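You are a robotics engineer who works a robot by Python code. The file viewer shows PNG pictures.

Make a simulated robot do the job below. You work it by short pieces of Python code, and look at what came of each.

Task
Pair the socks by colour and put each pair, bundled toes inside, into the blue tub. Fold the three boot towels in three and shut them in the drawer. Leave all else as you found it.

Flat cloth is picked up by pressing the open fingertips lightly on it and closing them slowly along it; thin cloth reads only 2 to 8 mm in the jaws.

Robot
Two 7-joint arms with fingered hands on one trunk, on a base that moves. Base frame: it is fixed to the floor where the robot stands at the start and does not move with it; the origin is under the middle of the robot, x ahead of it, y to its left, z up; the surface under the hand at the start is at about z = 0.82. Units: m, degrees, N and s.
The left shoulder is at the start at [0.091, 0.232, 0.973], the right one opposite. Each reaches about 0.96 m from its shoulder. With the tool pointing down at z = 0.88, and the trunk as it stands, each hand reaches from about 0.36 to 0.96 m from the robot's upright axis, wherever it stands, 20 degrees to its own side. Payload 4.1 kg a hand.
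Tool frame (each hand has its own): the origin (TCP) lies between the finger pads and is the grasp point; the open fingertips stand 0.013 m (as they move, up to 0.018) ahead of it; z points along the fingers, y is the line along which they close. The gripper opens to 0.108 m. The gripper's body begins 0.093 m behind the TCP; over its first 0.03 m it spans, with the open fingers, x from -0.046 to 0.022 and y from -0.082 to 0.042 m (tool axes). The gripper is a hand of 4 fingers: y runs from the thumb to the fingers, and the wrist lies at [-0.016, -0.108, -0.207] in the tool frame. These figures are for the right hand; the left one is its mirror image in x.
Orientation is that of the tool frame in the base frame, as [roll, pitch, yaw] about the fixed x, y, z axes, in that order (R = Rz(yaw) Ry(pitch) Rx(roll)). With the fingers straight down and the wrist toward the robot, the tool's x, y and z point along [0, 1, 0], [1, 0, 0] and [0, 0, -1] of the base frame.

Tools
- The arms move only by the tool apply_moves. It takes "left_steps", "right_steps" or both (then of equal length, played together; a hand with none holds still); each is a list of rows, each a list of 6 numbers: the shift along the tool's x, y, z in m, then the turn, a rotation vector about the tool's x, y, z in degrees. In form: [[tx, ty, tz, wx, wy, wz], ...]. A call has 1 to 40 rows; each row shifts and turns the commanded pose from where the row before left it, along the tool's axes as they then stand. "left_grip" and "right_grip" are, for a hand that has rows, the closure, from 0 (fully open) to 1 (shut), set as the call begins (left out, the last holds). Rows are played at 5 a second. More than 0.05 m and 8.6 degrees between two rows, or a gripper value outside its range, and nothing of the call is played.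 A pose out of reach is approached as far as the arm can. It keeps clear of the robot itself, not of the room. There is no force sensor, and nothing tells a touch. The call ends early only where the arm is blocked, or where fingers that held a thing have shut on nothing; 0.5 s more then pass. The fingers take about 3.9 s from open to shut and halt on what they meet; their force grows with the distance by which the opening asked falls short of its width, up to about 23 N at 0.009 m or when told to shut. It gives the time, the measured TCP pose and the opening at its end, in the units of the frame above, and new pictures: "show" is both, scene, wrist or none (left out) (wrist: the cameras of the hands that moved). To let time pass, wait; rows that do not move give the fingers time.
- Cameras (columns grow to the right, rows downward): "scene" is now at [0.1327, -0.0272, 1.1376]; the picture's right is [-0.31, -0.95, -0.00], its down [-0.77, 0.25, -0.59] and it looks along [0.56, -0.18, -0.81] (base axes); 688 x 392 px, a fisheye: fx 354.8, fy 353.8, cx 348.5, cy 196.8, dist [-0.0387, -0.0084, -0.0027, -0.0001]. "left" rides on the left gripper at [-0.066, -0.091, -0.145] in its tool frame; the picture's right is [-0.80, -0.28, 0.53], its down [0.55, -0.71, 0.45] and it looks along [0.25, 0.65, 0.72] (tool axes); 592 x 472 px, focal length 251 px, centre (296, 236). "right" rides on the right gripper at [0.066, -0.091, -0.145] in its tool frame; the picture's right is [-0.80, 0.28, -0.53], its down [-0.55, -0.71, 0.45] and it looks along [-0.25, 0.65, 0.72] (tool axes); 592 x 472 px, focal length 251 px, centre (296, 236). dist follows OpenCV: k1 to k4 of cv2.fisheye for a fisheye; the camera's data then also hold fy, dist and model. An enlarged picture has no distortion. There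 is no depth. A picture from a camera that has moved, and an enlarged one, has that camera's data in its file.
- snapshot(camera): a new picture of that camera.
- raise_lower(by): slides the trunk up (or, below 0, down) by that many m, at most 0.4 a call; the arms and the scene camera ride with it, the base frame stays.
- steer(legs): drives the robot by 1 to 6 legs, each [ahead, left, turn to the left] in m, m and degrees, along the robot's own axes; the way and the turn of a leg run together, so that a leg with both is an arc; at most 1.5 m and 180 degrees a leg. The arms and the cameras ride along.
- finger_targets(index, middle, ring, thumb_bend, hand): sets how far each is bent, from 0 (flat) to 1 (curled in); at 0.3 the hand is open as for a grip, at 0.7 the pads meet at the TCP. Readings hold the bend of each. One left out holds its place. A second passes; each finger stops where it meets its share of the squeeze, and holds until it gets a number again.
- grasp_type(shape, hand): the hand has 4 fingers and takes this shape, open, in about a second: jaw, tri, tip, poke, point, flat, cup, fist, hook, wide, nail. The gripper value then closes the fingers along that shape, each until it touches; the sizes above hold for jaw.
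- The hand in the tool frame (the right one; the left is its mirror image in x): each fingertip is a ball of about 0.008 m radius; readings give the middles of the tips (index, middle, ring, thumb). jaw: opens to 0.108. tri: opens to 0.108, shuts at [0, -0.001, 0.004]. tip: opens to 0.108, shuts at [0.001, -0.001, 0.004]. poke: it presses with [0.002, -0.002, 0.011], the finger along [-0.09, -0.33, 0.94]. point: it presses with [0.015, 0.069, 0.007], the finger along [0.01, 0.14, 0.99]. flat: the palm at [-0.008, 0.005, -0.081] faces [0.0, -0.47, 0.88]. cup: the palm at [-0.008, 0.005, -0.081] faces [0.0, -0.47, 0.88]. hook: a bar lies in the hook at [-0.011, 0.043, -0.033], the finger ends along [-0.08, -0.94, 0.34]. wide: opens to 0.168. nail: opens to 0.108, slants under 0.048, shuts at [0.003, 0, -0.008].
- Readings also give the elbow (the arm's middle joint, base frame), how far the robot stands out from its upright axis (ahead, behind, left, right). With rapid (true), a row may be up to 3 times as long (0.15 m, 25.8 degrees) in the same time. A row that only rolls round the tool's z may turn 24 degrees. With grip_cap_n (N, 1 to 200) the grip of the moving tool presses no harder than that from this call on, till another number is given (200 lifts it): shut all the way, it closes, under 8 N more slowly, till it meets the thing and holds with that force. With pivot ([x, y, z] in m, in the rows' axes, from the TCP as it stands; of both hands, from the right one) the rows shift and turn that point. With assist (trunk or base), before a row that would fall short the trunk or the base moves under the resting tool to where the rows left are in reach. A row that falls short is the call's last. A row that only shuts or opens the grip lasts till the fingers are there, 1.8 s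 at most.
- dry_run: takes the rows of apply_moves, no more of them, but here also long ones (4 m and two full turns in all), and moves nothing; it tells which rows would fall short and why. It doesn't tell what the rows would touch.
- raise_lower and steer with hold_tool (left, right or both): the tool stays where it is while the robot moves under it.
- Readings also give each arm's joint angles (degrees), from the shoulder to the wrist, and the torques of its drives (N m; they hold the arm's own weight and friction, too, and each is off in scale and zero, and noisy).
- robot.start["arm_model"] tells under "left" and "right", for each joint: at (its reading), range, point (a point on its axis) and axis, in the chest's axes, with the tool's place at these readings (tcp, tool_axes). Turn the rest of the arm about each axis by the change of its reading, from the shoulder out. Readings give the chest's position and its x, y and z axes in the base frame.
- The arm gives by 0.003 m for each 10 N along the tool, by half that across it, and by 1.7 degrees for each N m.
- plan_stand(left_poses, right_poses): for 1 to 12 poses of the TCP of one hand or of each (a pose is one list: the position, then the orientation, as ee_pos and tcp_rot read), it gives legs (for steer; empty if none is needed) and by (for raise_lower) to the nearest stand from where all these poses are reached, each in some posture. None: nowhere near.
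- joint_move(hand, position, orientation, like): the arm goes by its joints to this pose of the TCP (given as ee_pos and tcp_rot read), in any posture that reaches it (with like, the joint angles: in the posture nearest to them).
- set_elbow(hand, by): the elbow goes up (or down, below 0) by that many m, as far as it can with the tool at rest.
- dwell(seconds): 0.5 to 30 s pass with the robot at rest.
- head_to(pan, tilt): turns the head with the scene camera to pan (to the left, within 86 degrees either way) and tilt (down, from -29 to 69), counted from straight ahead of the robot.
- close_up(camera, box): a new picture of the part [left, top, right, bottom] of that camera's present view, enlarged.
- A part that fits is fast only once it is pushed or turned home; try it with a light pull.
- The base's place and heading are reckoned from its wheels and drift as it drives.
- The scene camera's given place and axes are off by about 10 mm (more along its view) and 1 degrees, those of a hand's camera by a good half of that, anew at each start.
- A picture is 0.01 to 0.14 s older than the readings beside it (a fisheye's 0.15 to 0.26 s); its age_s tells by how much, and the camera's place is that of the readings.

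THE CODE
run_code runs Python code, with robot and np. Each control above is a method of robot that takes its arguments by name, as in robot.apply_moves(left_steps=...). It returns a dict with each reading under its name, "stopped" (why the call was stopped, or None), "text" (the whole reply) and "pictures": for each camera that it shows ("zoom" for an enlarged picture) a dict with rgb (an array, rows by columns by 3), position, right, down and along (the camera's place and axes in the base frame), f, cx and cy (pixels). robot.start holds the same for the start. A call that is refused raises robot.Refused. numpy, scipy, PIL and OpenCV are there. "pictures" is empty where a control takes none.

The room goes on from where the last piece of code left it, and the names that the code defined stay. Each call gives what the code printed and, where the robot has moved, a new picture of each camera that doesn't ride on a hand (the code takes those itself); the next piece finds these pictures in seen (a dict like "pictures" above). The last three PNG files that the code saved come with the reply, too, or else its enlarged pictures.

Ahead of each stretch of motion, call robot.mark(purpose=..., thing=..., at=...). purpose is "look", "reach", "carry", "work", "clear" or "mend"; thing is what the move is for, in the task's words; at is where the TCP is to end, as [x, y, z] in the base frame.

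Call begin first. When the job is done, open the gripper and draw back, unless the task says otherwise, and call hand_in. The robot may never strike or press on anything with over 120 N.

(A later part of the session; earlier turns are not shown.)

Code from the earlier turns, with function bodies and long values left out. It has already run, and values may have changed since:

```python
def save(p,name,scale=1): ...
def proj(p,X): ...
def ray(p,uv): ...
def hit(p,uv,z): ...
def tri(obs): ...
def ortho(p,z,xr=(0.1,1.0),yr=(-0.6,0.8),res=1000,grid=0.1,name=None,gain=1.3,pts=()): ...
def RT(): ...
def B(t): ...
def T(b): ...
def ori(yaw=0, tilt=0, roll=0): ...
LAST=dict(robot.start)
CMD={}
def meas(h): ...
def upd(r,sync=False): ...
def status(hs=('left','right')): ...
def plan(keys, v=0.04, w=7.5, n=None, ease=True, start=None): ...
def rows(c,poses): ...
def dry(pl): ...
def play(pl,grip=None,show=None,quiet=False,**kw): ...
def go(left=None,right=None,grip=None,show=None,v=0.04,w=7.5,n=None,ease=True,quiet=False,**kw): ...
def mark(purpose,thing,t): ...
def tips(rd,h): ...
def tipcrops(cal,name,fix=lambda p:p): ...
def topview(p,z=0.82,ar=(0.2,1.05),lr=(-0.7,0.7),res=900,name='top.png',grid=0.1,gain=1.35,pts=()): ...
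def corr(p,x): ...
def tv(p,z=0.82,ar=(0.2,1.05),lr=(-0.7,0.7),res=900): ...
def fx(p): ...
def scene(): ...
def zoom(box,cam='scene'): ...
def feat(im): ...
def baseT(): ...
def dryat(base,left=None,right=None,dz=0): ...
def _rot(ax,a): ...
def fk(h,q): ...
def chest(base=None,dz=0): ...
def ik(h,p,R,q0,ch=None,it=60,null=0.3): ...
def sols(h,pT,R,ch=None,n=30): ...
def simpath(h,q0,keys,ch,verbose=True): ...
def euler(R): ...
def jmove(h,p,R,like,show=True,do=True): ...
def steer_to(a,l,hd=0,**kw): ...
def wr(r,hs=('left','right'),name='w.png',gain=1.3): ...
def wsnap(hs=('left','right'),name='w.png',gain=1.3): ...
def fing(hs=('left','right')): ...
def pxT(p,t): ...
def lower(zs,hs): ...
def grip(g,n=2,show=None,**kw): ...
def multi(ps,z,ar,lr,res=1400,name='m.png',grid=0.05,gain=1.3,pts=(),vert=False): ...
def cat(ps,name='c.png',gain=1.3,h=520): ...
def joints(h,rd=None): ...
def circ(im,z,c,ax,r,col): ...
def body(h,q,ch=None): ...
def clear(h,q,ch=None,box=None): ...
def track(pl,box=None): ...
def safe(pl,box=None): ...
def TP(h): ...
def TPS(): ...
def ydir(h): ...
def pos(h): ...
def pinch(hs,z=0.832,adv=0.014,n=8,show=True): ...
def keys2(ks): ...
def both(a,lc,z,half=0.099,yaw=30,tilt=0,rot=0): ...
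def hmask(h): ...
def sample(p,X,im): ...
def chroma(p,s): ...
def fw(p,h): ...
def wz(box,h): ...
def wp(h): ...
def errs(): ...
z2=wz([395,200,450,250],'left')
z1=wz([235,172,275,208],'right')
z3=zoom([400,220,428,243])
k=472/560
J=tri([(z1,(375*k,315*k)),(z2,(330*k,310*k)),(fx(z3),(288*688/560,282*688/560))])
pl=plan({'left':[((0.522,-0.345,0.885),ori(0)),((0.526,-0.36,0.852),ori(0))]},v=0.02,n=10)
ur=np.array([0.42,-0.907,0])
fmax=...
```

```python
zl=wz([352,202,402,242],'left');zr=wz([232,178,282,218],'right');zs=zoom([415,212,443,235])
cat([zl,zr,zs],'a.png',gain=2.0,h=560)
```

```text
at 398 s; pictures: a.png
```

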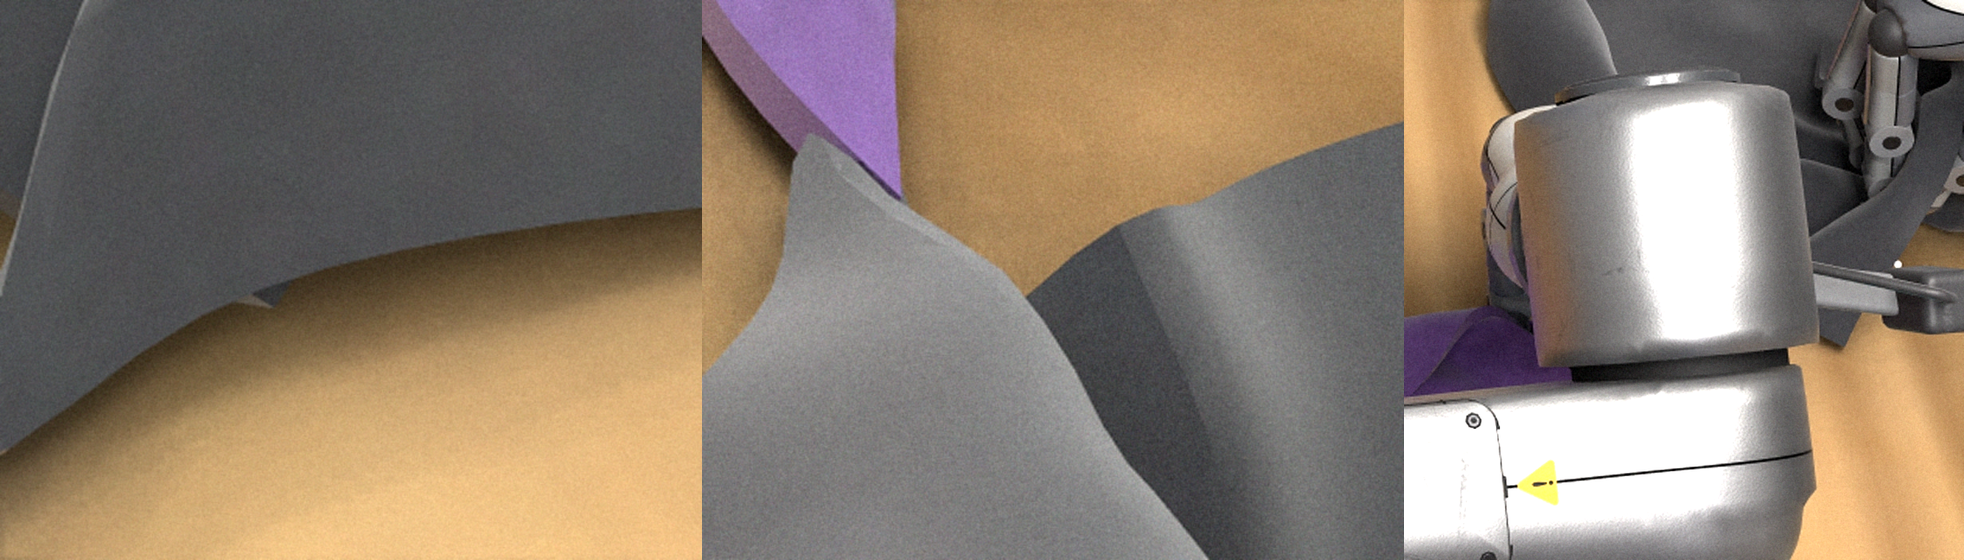

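```python
zl=wz([330,215,370,247],'left');zr=wz([222,175,262,207],'right')
cat([zl,zr],'a.png',gain=2.0,h=700)
```

```text
at 398 s; pictures: a.png
```

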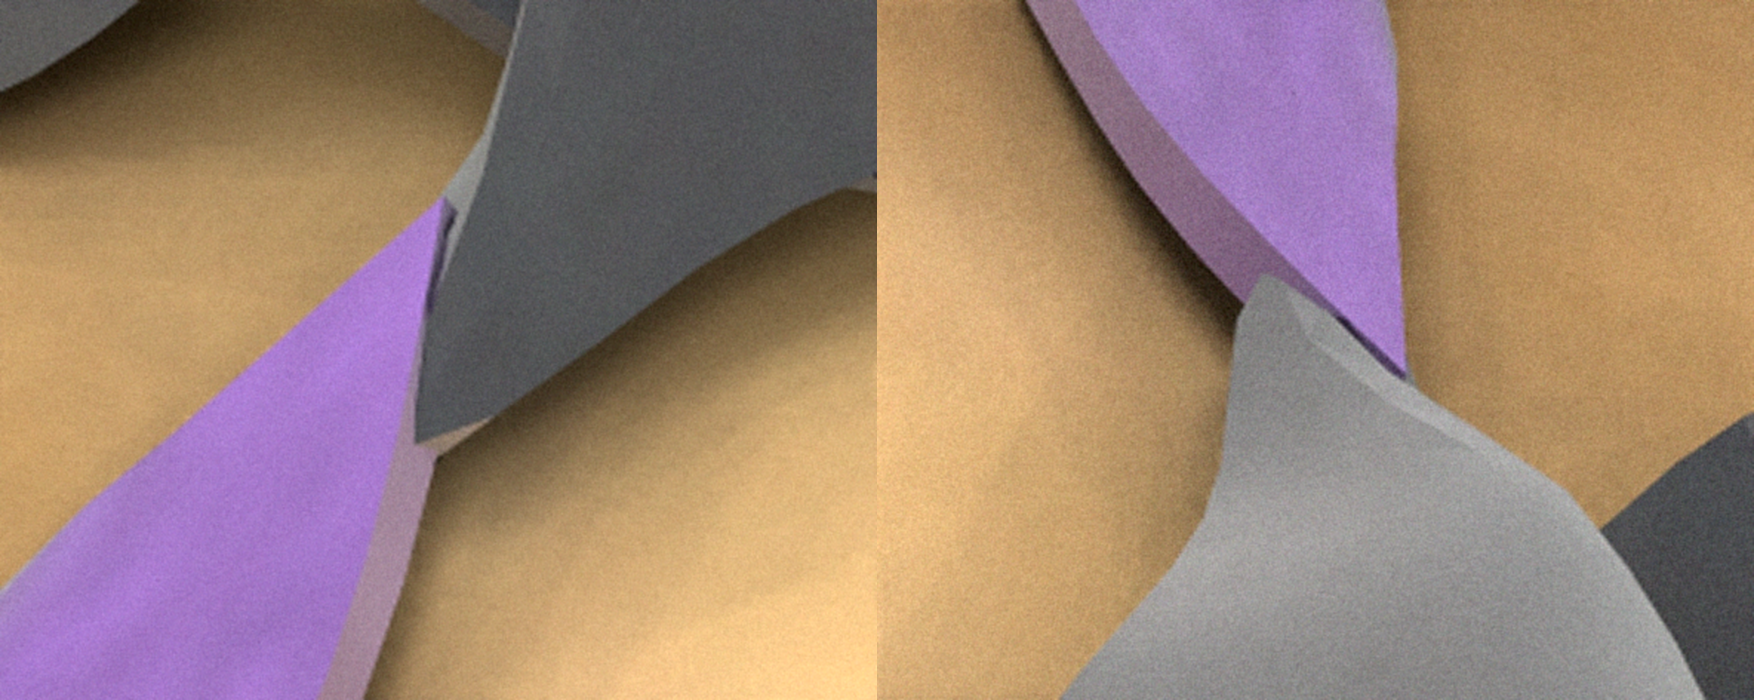

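```python
mark('mend','purple and grey towel: press the snag flat',(0.535,-0.385,0.86))
# slacken, draw both a little back toward the middle of the table, then lift the left
go(left=[((0.526,-0.36,0.833),None)],right=[((0.597,-0.497,0.842),None)],n=2,quiet=True)
go(left=[((0.515,-0.31,0.833),None),((0.52,-0.335,0.875),None)],right=[((0.587,-0.449,0.84),ori(72,8)),((0.586,-0.447,0.838),ori(72,16))],v=0.025)
s=scene(); l=wp('left'); r_=wp('right')
cat([wz([300,160,480,330],'left'),wz([170,110,330,270],'right')],'a.png',gain=1.7,h=700)
multi([l,r_],0.83,(0.45,0.65),(-0.50,-0.25),res=3400,name='m.png')
```

```text
t 401.2 stopped None
  left T [ 0.5206 -0.3372  0.874 ] err mm [ 0.6 -2.2 -1. ] deg 0.2 w 0.0 elbowT [ 0.29 -0.    1.06] q [54.2, 9.0, -71.2, 86.5, 16.3, -85.7, 83.2]
  right T [ 0.5862 -0.4486  0.8392] err mm [ 0.2 -1.6  1.2] deg 0.2 w 0.0 elbowT [ 0.24 -0.7   1.13] q [46.1, 49.4, -53.0, 74.8, 115.2, -46.3, -65.5]
at 402 s; pictures: scene, a.png, m.png
```

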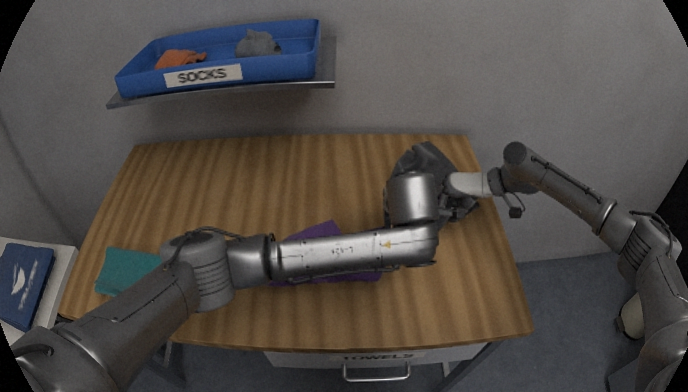

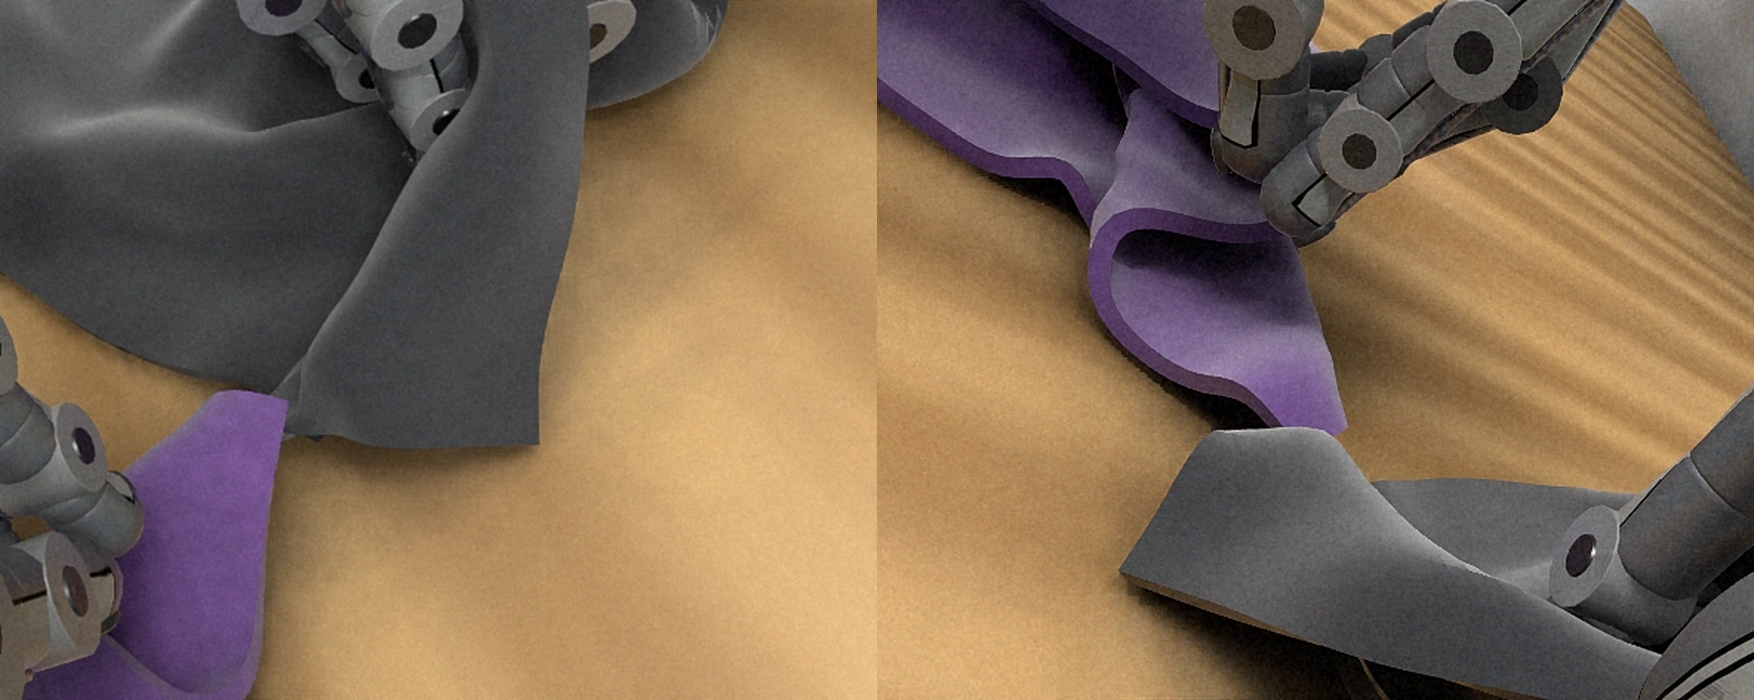

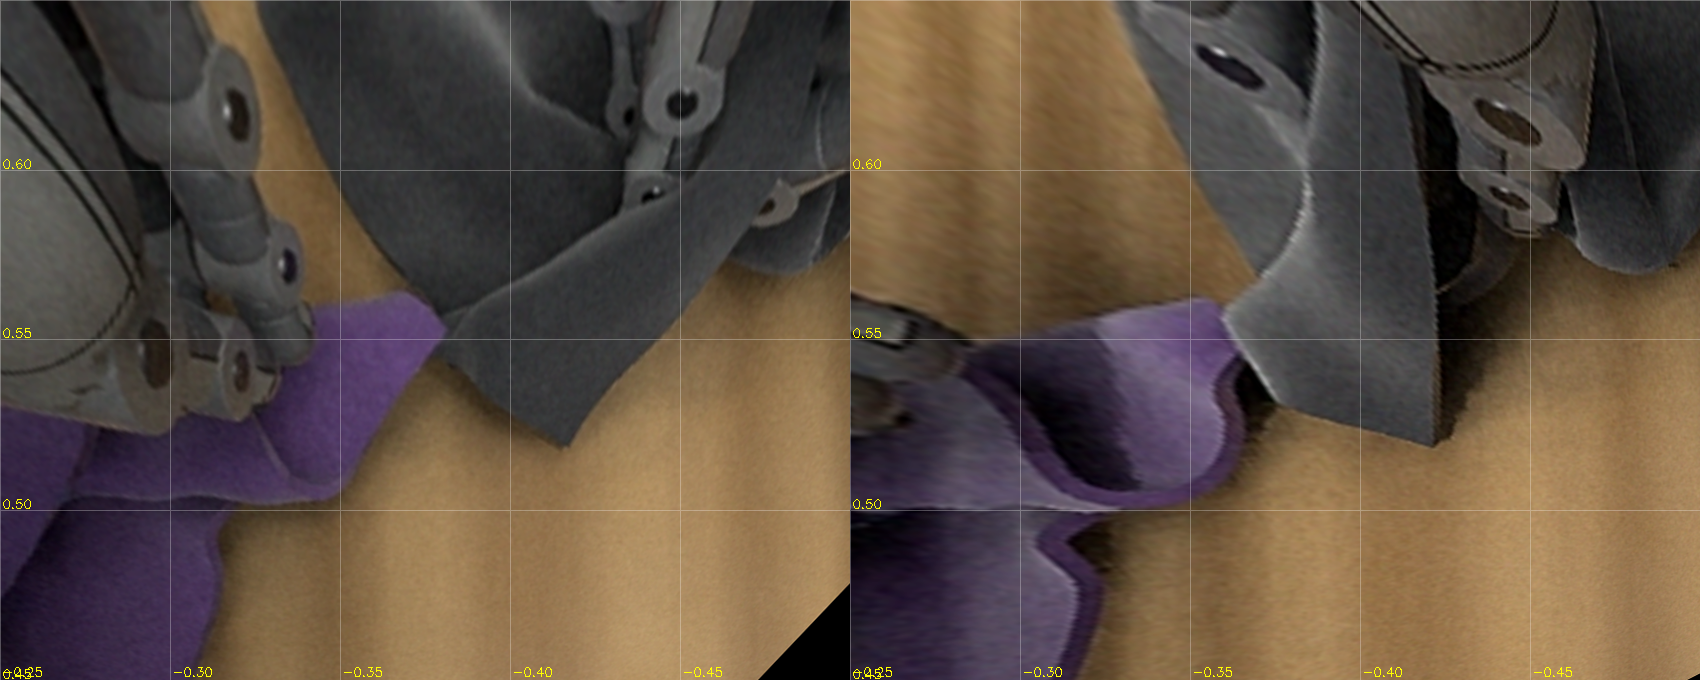

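```python
zl=wz([330,240,378,280],'left');zr=wz([222,190,282,238],'right')
cat([zl,zr],'a.png',gain=2.2,h=740)
```

```text
at 402 s; pictures: a.png
```

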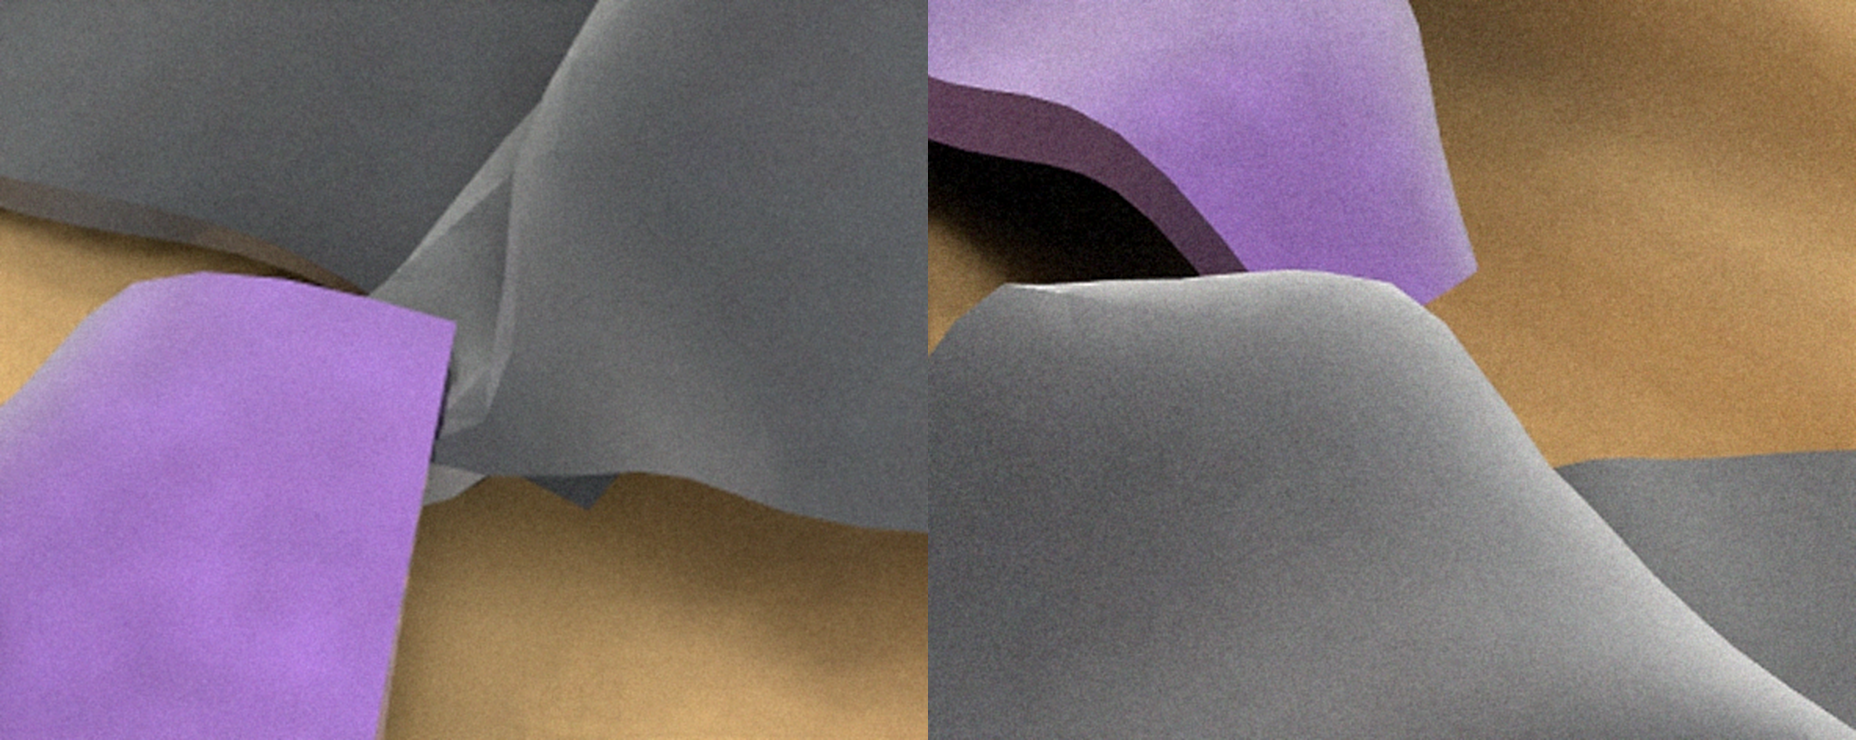

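```python
mark('mend','purple and grey towel: press the snag flat and draw them apart',(0.537,-0.367,0.824))
Rl=ori(0,0,8)
pl=plan({'left':[((0.535,-0.364,0.862),Rl),((0.537,-0.367,0.845),Rl),((0.537,-0.367,0.824),Rl)]},v=0.012)
if safe(pl):
    play(pl);fing(['left']);print(TP('left'),LAST['left_joint torques'])
cat([wz([280,220,420,340],'left'),wz([170,130,310,260],'right')],'a.png',gain=1.9,h=700)
```

```text
track left {'shelf': 0.193, 'wall': 0.323} err 0.0 end q [ 58.  -1. -77.  66.  18. -81.  82.]
dry: ['every row is in reach'] rows 8
t 404.0 stopped None
  left T [ 0.5399 -0.369   0.8376] err mm [ 2.9 -2.  13.6] deg 1.1 w 0.0 elbowT [ 0.28 -0.07  1.07] q [58.6, -0.8, -76.4, 67.1, 17.3, -81.7, 81.9]
  left w 0.0 bend [0.7, 0.72, 0.72, 0.7] tipz [0.8322 0.8345 0.8411 0.8343] tool [[-0.0103, 0.0022, 0.0041], [0.0079, -0.0023, 0.0041], [0.0282, -0.0003, 0.0002], [-0.0019, -0.0034, 0.003]]
[array([ 0.5422, -0.3786,  0.8322]), array([ 0.5376, -0.3606,  0.8345]), array([ 0.5395, -0.341 ,  0.8411]), array([ 0.5365, -0.3705,  0.8343])] [3.54, -2.03, 0.13, 4.07, 6.61, 1.14, -0.6]
at 406 s; pictures: scene, a.png
```

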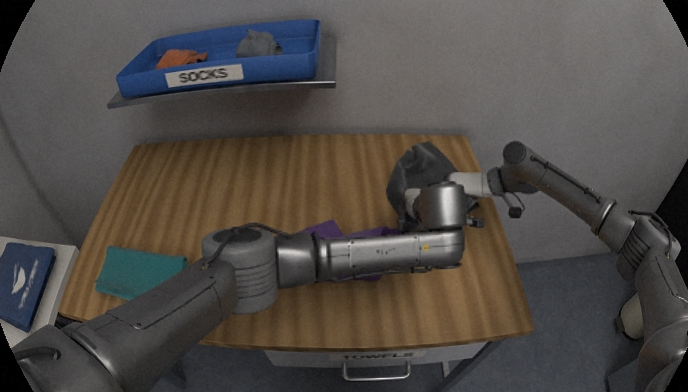

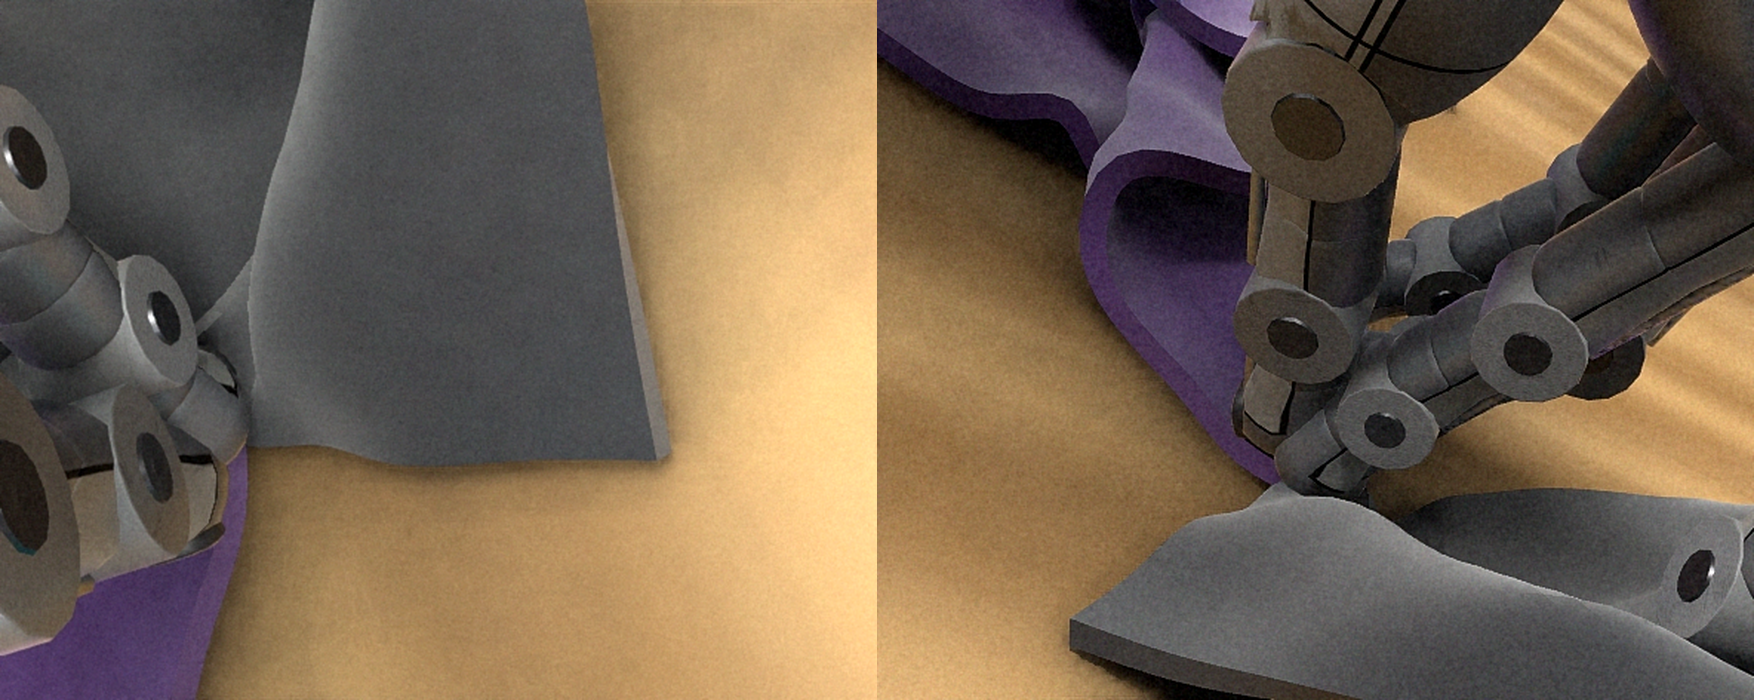

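```python
ur=np.array([0.5,-0.866,0]);fmax=0
for i in range(4):
    r=go(right=[(np.r_[(pos('right')+ur*0.014)[:2],0.843],None)],n=1,ease=False,quiet=True)
    eL,eR=errs();f=-eR@ur
    print(i,r['stopped'],eL.round(1),eR.round(1),'F~',round(f*2.5,1),LAST['right_joint torques'],LAST['left_joint torques'])
    if r['stopped'] or (fmax>4 and f<0.5*fmax): break
    fmax=max(f,fmax)
cat([wz([280,200,440,340],'left'),wz([160,110,320,260],'right')],'a.png',gain=1.9,h=700)
```

```text
0 None [ 2.  -4.2 13.8] [-2.8  2.2  0.6] F~ 8.3 [22.88, 17.19, 9.62, 0.86, -1.18, 1.11, -0.17] [3.05, 2.57, -0.06, 0.93, 5.59, -0.07, -0.81]
1 None [ 2.3 -7.2 13.8] [-3.5  5.1 -0.3] F~ 15.5 [25.1, 23.39, 11.06, -2.28, -2.72, 2.17, -0.52] [1.86, 7.19, -0.26, -1.12, 6.17, -1.55, -1.34]
2 None [ 2.1 -9.  13.2] [-4.7  7.3 -0.8] F~ 21.7 [25.9, 26.33, 12.04, -3.99, -3.48, 2.54, -0.7] [1.69, 11.08, -0.11, -1.75, 5.78, -2.81, -1.61]
3 None [ 1.8 -9.2 11.4] [-3.9  5.9 -0.8] F~ 17.7 [24.96, 25.41, 10.2, -3.01, -3.06, 2.52, -0.6] [4.91, 10.26, 0.91, -2.02, 5.0, -2.93, -1.56]
at 412 s; pictures: scene, a.png
```

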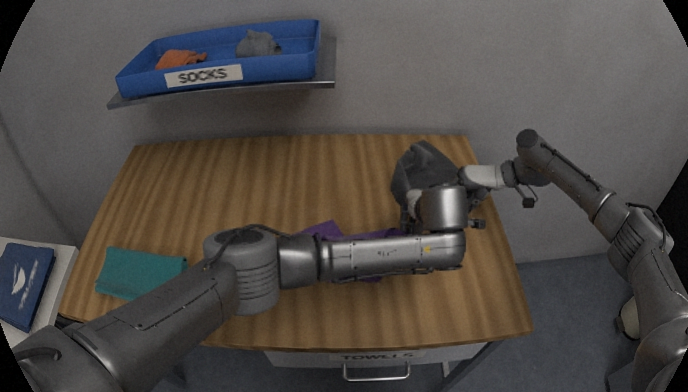

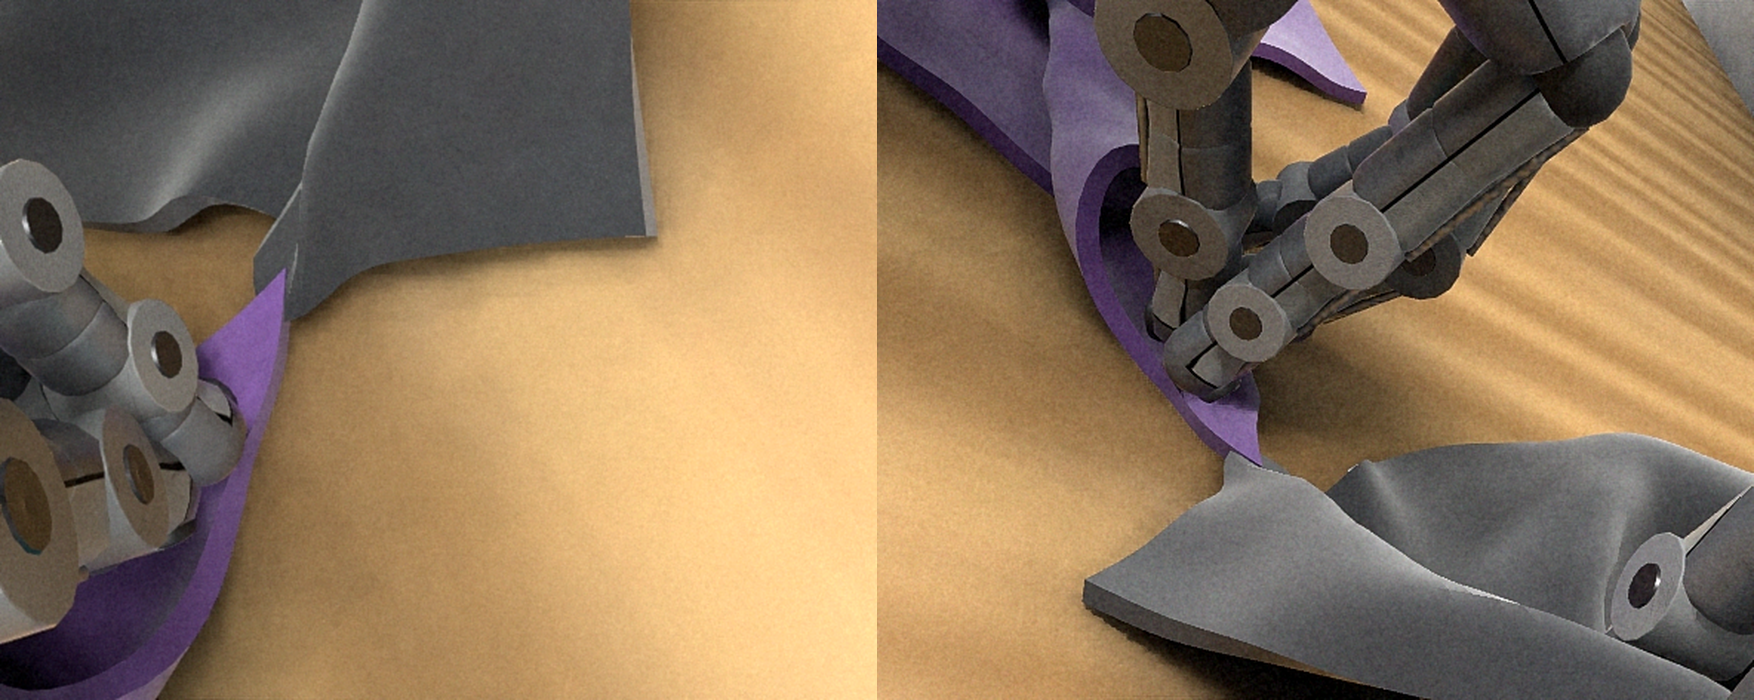

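```python
print(LAST['right_bend'],LAST['left_bend'])
mark('mend','purple and grey towel: press the snag flat and work it apart',(0.545,-0.385,0.86))
go(left=[((0.539,-0.369,0.832),None),((0.541,-0.372,0.862),None)],right=[((0.602,-0.474,0.84),None),((0.602,-0.474,0.84),None)],v=0.02)
zl=wz([280,200,440,340],'left');zr=wz([160,110,320,260],'right')
cat([zl,zr],'a.png',gain=1.9,h=700)
```

```text
[0.61, 0.7, 0.72, 0.72] [0.68, 0.71, 0.72, 0.7]
t 413.6 stopped None
  left T [ 0.5411 -0.3734  0.8611] err mm [ 0.1 -1.4 -0.9] deg 0.2 w 0.0 elbowT [ 0.29 -0.07  1.08] q [60.0, -0.6, -74.2, 69.7, 18.7, -85.2, 80.1]
  right T [ 0.6019 -0.4752  0.8412] err mm [-0.1 -1.2  1.2] deg 0.2 w 0.0 elbowT [ 0.24 -0.69  1.13] q [47.2, 48.2, -50.5, 67.3, 117.8, -51.7, -70.9]
at 414 s; pictures: scene, a.png
```

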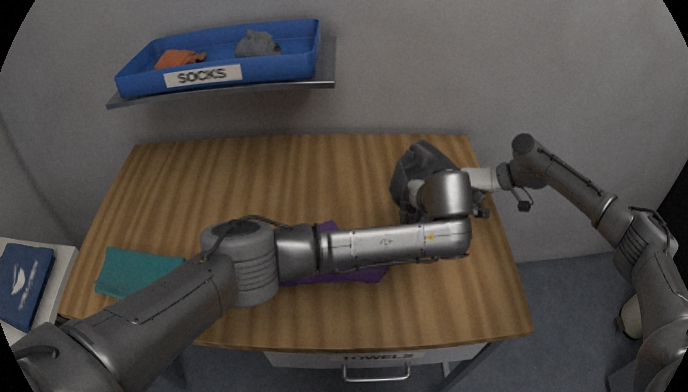

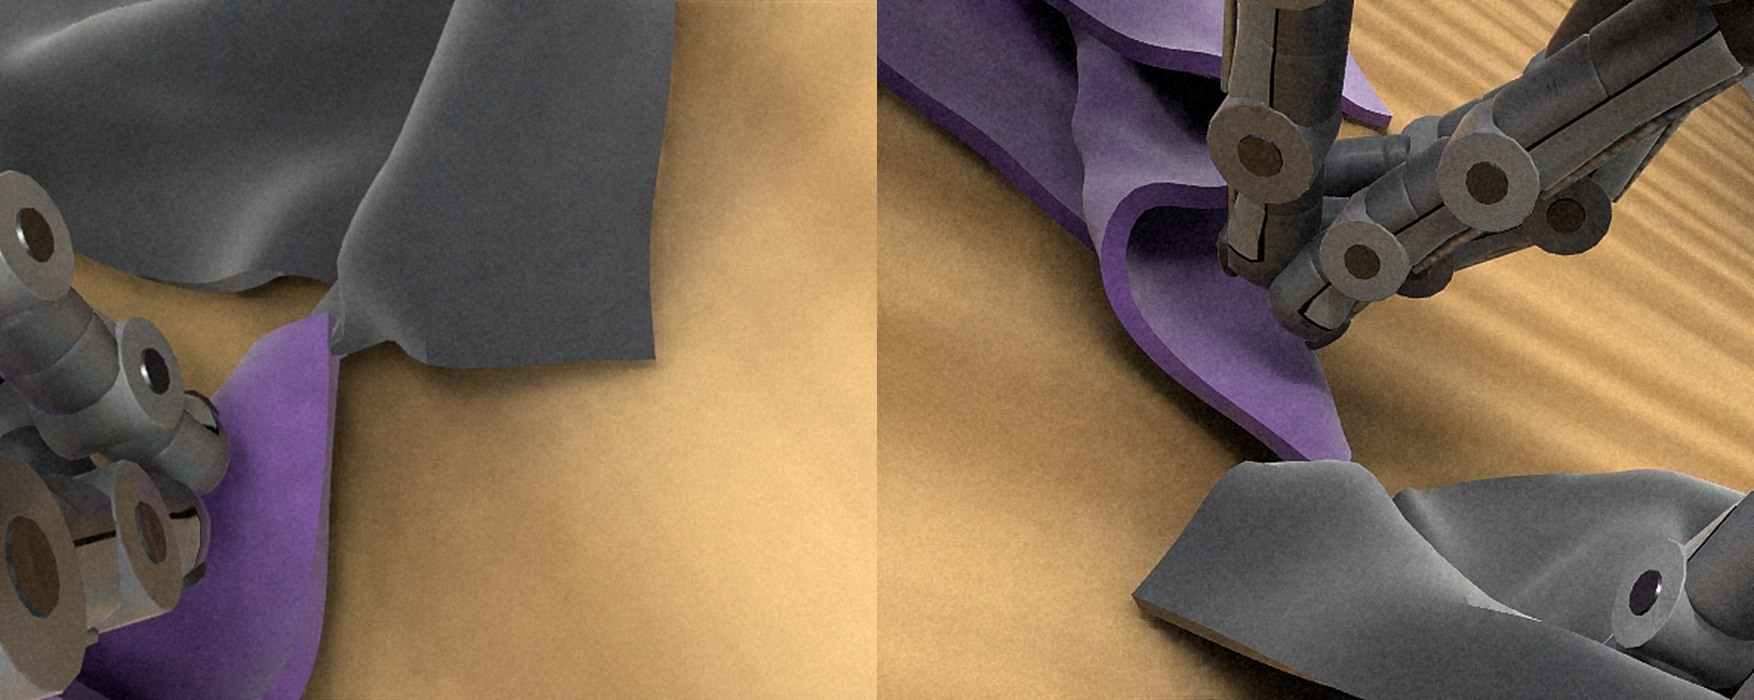

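```python
zl2=wz([325,252,365,284],'left')
cat([zl2],'a.png',gain=2.4,h=800)
k=472/700
for z in(0.826,0.832,0.838): print(z,T(hit(zl,(333*k,335*k),z)),T(hit(zl,(328*k,313*k),z)),T(hit(zr,((1345-877)*k,462*k),z)))
```

```text
0.826 [ 0.5647 -0.4004  0.826 ] [ 0.5686 -0.4013  0.826 ] [ 0.5699 -0.3821  0.826 ]
0.832 [ 0.5611 -0.4025  0.832 ] [ 0.5649 -0.4034  0.832 ] [ 0.5667 -0.3908  0.832 ]
0.838 [ 0.5575 -0.4047  0.838 ] [ 0.5611 -0.4056  0.838 ] [ 0.5635 -0.3995  0.838 ]
at 414 s; pictures: a.png
```

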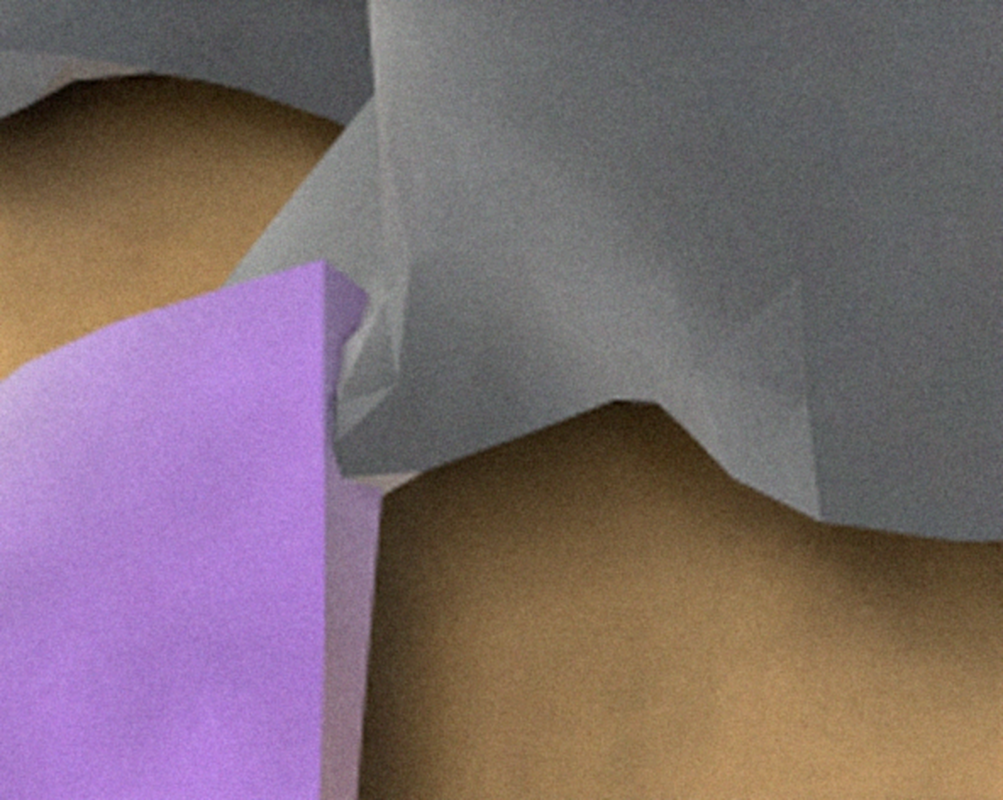

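```python
Jt=np.array([0.554,-0.400,0.828])
def sw(az,el,r): 
    az,el=np.radians([az,el]);return Jt+r*np.array([np.cos(az)*np.cos(el),np.sin(az)*np.cos(el),np.sin(el)])+[0,0,0.014]
mark('mend','purple and grey towel: press the snag flat and work it apart',(0.549,-0.3885,0.815))
r=go(left=[((0.549,-0.3885,0.846),None),((0.549,-0.3885,0.815),None)],v=0.008);print(TP('left'),LAST['left_bend'],LAST['left_joint torques'])
za=wz([280,220,420,340],'left')
fmax=0
if not r['stopped']:
  for i,(az,el,rr,yaw) in enumerate([(-57,0,0.112,72),(-57,0,0.128,72),(-25,3,0.13,88),(-50,35,0.13,76),(-66,2,0.133,68)]):
    r=go(right=[(sw(az,el,rr),ori(yaw,16))],v=0.025,ease=False,quiet=True)
    eL,eR=errs();v=sw(az,el,1)-sw(az,el,0);f=-eR@v
    print(i,r['stopped'],eL.round(1),eR.round(1),'F~',round(f*2.5,1),LAST['right_bend'],TP('left')[0],LAST['left_joint torques'])
    if r['stopped'] or (fmax>4 and f<0.3*fmax): break
    fmax=max(f,fmax)
cat([za,wz([280,200,440,340],'left'),wz([130,80,330,260],'right')],'a.png',gain=1.9,h=520)
```

```text
t 416.6 stopped None
  left T [ 0.5508 -0.3911  0.8353] err mm [ 1.8 -2.6 20.3] deg 1.3 w 0.0 elbowT [ 0.31 -0.1   1.12] q [68.8, -2.2, -89.8, 61.5, 31.1, -74.2, 90.8]
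[array([ 0.5517, -0.4012,  0.8302]), array([ 0.5439, -0.3809,  0.8351]), array([ 0.5509, -0.3632,  0.839 ]), array([ 0.5485, -0.393 ,  0.8325])] [0.71, 0.74, 0.72, 0.7] [-0.32, 2.11, -0.54, 1.78, 7.1, 1.58, -0.72]
0 None [ 2.3 -5.3 20.3] [-3.7  6.5 -0.1] F~ 18.6 [0.63, 0.71, 0.72, 0.73] [ 0.5532 -0.4034  0.8302] [-3.65, 7.1, -2.02, 0.35, 7.63, -0.27, -1.05]
1 None [ 2.9 -9.3 20.7] [-5.9  9.3 -1. ] F~ 27.4 [0.6, 0.7, 0.72, 0.73] [ 0.5571 -0.409   0.8289] [-6.32, 12.31, -2.86, -0.9, 9.17, -2.47, -1.77]
2 None [ 3.7 -9.9 20.8] [-28.8 -26.2  -6. ] F~ 38.4 [0.61, 0.7, 0.72, 0.73] [ 0.5603 -0.4104  0.8285] [-5.93, 9.24, -3.33, 0.39, 10.14, -2.36, -1.93]
3 None [  3.2 -11.6  20.8] [-34.  -15.  -12.5] F~ 39.2 [0.61, 0.7, 0.72, 0.72] [ 0.5596 -0.4122  0.8286] [-6.49, 14.82, -3.71, -3.91, 10.04, -3.39, -2.01]
4 None [  2.6 -11.8  20.1] [-37.2  -8.3  -2.5] F~ 19.2 [0.6, 0.7, 0.72, 0.73] [ 0.5588 -0.4126  0.8278] [-5.17, 15.16, -4.02, -4.69, 9.75, -3.92, -2.07]
at 424 s; pictures: scene, a.png
```

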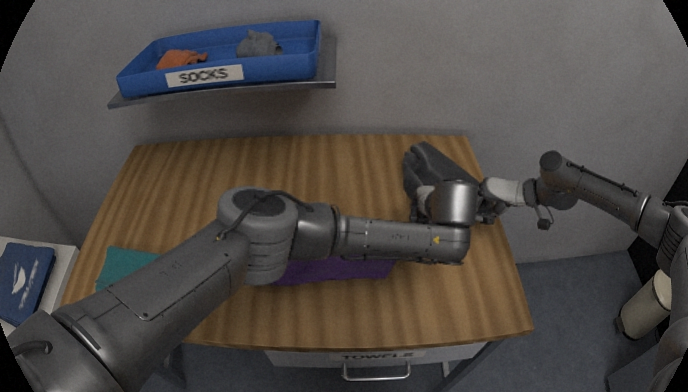

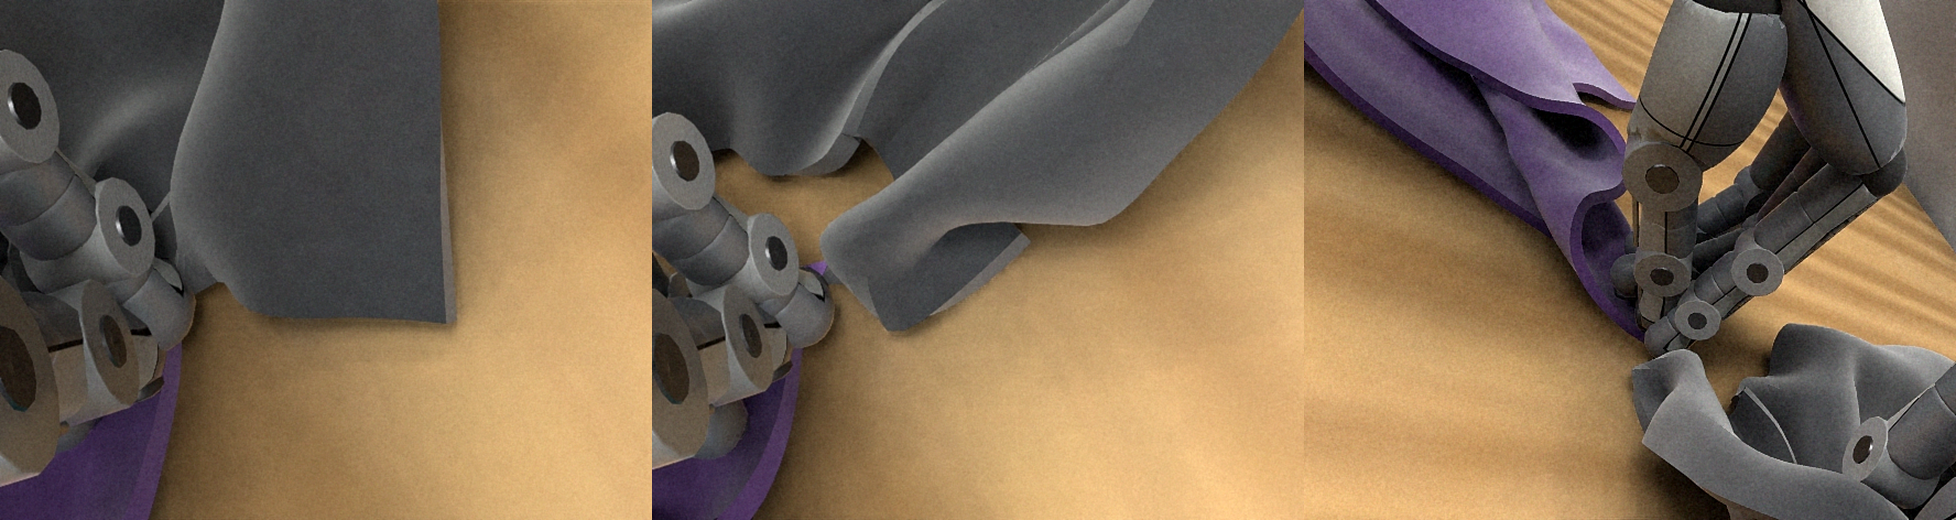

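```python
status();print(r['text'])
print(pos('right'))
cat([wz([300,240,360,290],'left'),wz([210,160,290,230],'right')],'a.png',gain=2.2,h=700)
cat([wp('left'),wp('right')],'b.png',gain=1.5,h=640)
```

```text
t 422.8 stopped None
  left T [ 0.5516 -0.4003  0.8351] err mm [  2.6 -11.8  20.1] deg 2.7 w 0.0 elbowT [ 0.31 -0.1   1.12] q [68.8, -2.5, -89.8, 61.6, 30.2, -73.0, 91.5]
  right T [ 0.5708 -0.5297  0.8441] err mm [-37.2  -8.3  -2.5] deg 8.6 w 0.0 elbowT [ 0.21 -0.75  1.18] q [48.9, 61.3, -66.0, 78.1, 133.2, -33.0, -69.5]
time: 422.8
left_ee_pos: [0.649, -0.208, 0.8351]
left_tcp_rot: [178.3, -6.1, 107.5]
left_width: 0.0
left_shape: jaw
left_bend: [0.65, 0.74, 0.72, 0.7]
left_fingertips: [[-0.0129, 0.0072, 0.0062], [0.0097, -0.0062, 0.0009], [0.0281, 0.0001, -0.0001], [-0.0031, 0.0042, 0.0006]]
left_joint angles: [68.8, -2.5, -89.8, 61.6, 30.2, -73.0, 91.5]
left_joint torques: [-5.17, 15.16, -4.02, -4.69, 9.75, -3.92, -2.07]
left_elbow: [0.321, 0.001, 1.122]
right_ee_pos: [0.7077, -0.3249, 0.8441]
right_tcp_rot: [163.1, -0.7, 167.7]
right_width: 0.0
right_shape: jaw
right_bend: [0.6, 0.7, 0.72, 0.73]
right_fingertips: [[0.0122, 0.012, 0.0072], [-0.0097, 0.0069, 0.0053], [-0.0265, 0.0, 0.0009], [0.0024, -0.001, 0.0018]]
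right_joint angles: [48.9, 61.3, -66.0, 78.1, 133.2, -33.0, -69.5]
right_joint torques: [16.7, 30.93, 6.37, -9.08, -3.98, 1.45, -0.76]
right_elbow: [0.436, -0.644, 1.181]
right joints allow a turn about the tool's z of: [60.0, -130.0]
trunk travel left (down, up): [-0.783, 0.157]
robot x, y, heading: [-0.0338, -0.2472, 18.7]
stands out: [0.72, 0.29, 0.32, 0.6]
chest position: [-0.0323, -0.2484, 1.2766]
chest axes: [[0.9467, 0.322, -0.0009], [-0.322, 0.9467, 0.0005], [0.001, -0.0002, 1.0]]
head pan, tilt: [0.0, 44.9]
[ 0.6081 -0.5214  0.8466]
at 429 s; pictures: a.png, b.png
```

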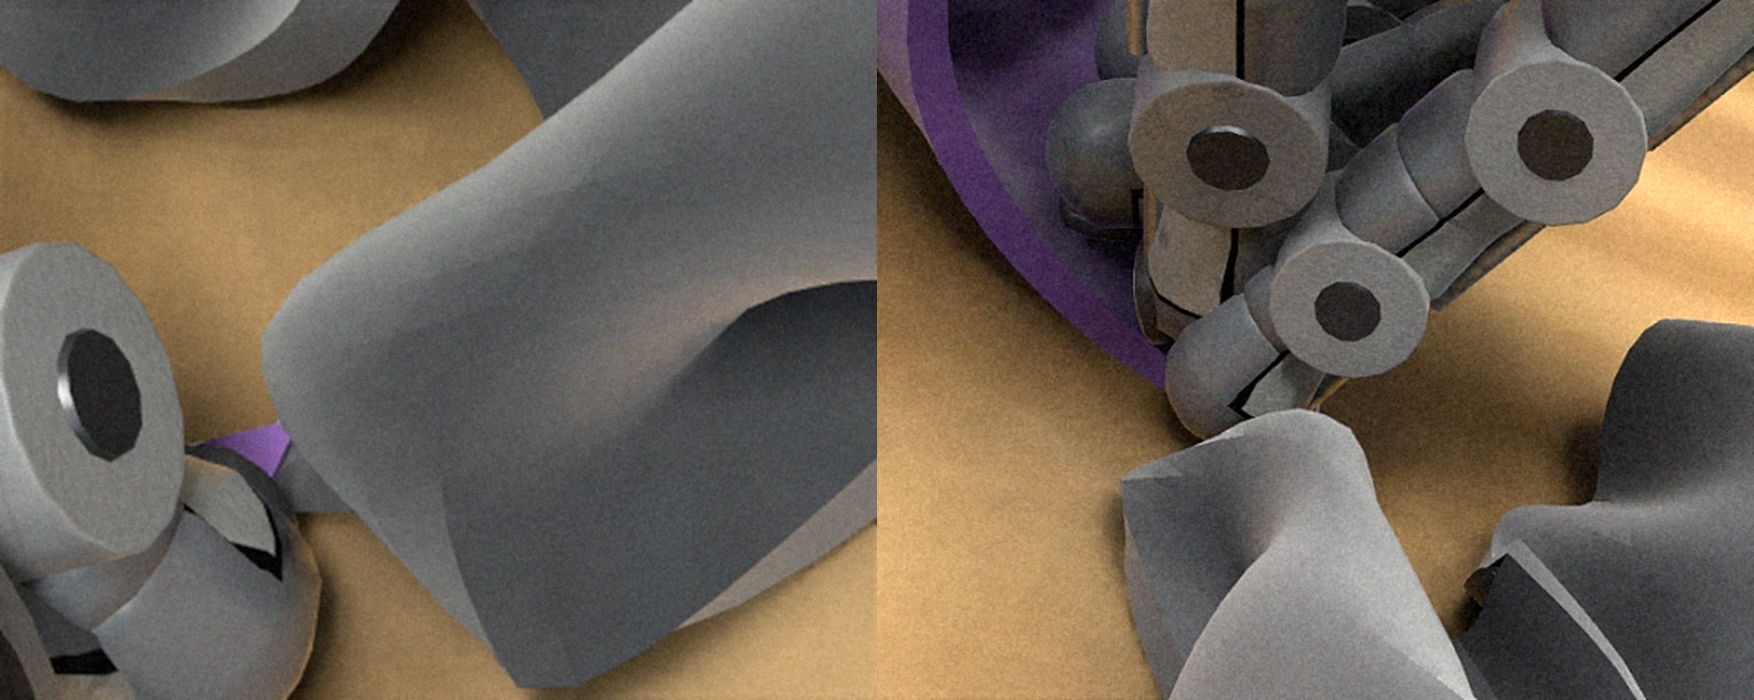

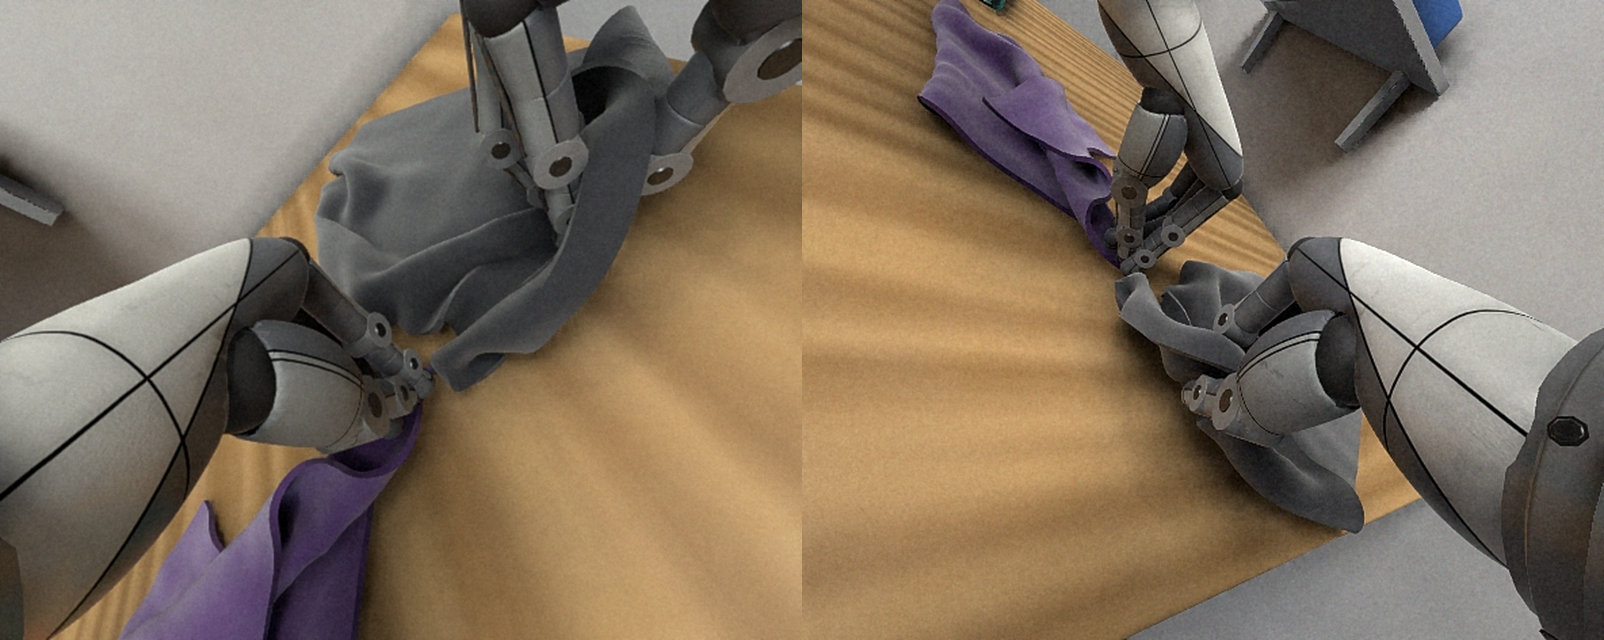

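```python
CMD['right']=meas('right')
ur=np.array([0.1,-0.995,0])
t0=LAST['right_joint torques'][1]
for i in range(3):
    r=go(right=[(pos('right')+ur*0.013,None)],n=1,ease=False,quiet=True)
    eL,eR=errs();print(i,r['stopped'],eL.round(1),eR.round(1),LAST['right_bend'],LAST['right_joint torques'],TP('left')[0],LAST['left_joint torques'])
    if r['stopped'] or LAST['right_joint torques'][1]<t0-8: break
cat([wp('left'),wp('right')],'b.png',gain=1.5,h=640)
```

```text
0 None [  1.5 -12.8  20.2] [-0.9  4.4  0.2] [0.57, 0.67, 0.72, 0.74] [15.98, 36.86, 7.07, -13.42, -5.39, 2.3, -1.04] [ 0.5577 -0.4136  0.8279] [-6.0, 18.19, -4.41, -5.71, 9.33, -4.47, -2.15]
1 None [  0.5 -15.6  20.2] [-1.4  6.  -0.3] [0.52, 0.65, 0.72, 0.74] [16.91, 40.52, 7.28, -15.53, -6.22, 3.1, -1.11] [ 0.5566 -0.4165  0.828 ] [-6.07, 22.94, -4.25, -8.55, 9.13, -5.63, -2.4]
2 None [  0.5 -15.6  20.2] [-1.8  5.8 -0.6] [0.5, 0.69, 0.72, 0.76] [17.19, 40.75, 7.89, -14.24, -6.01, 3.16, -0.99] [ 0.5566 -0.4165  0.828 ] [-6.22, 23.4, -4.61, -9.32, 9.17, -5.75, -2.39]
at 436 s; pictures: scene, b.png
```

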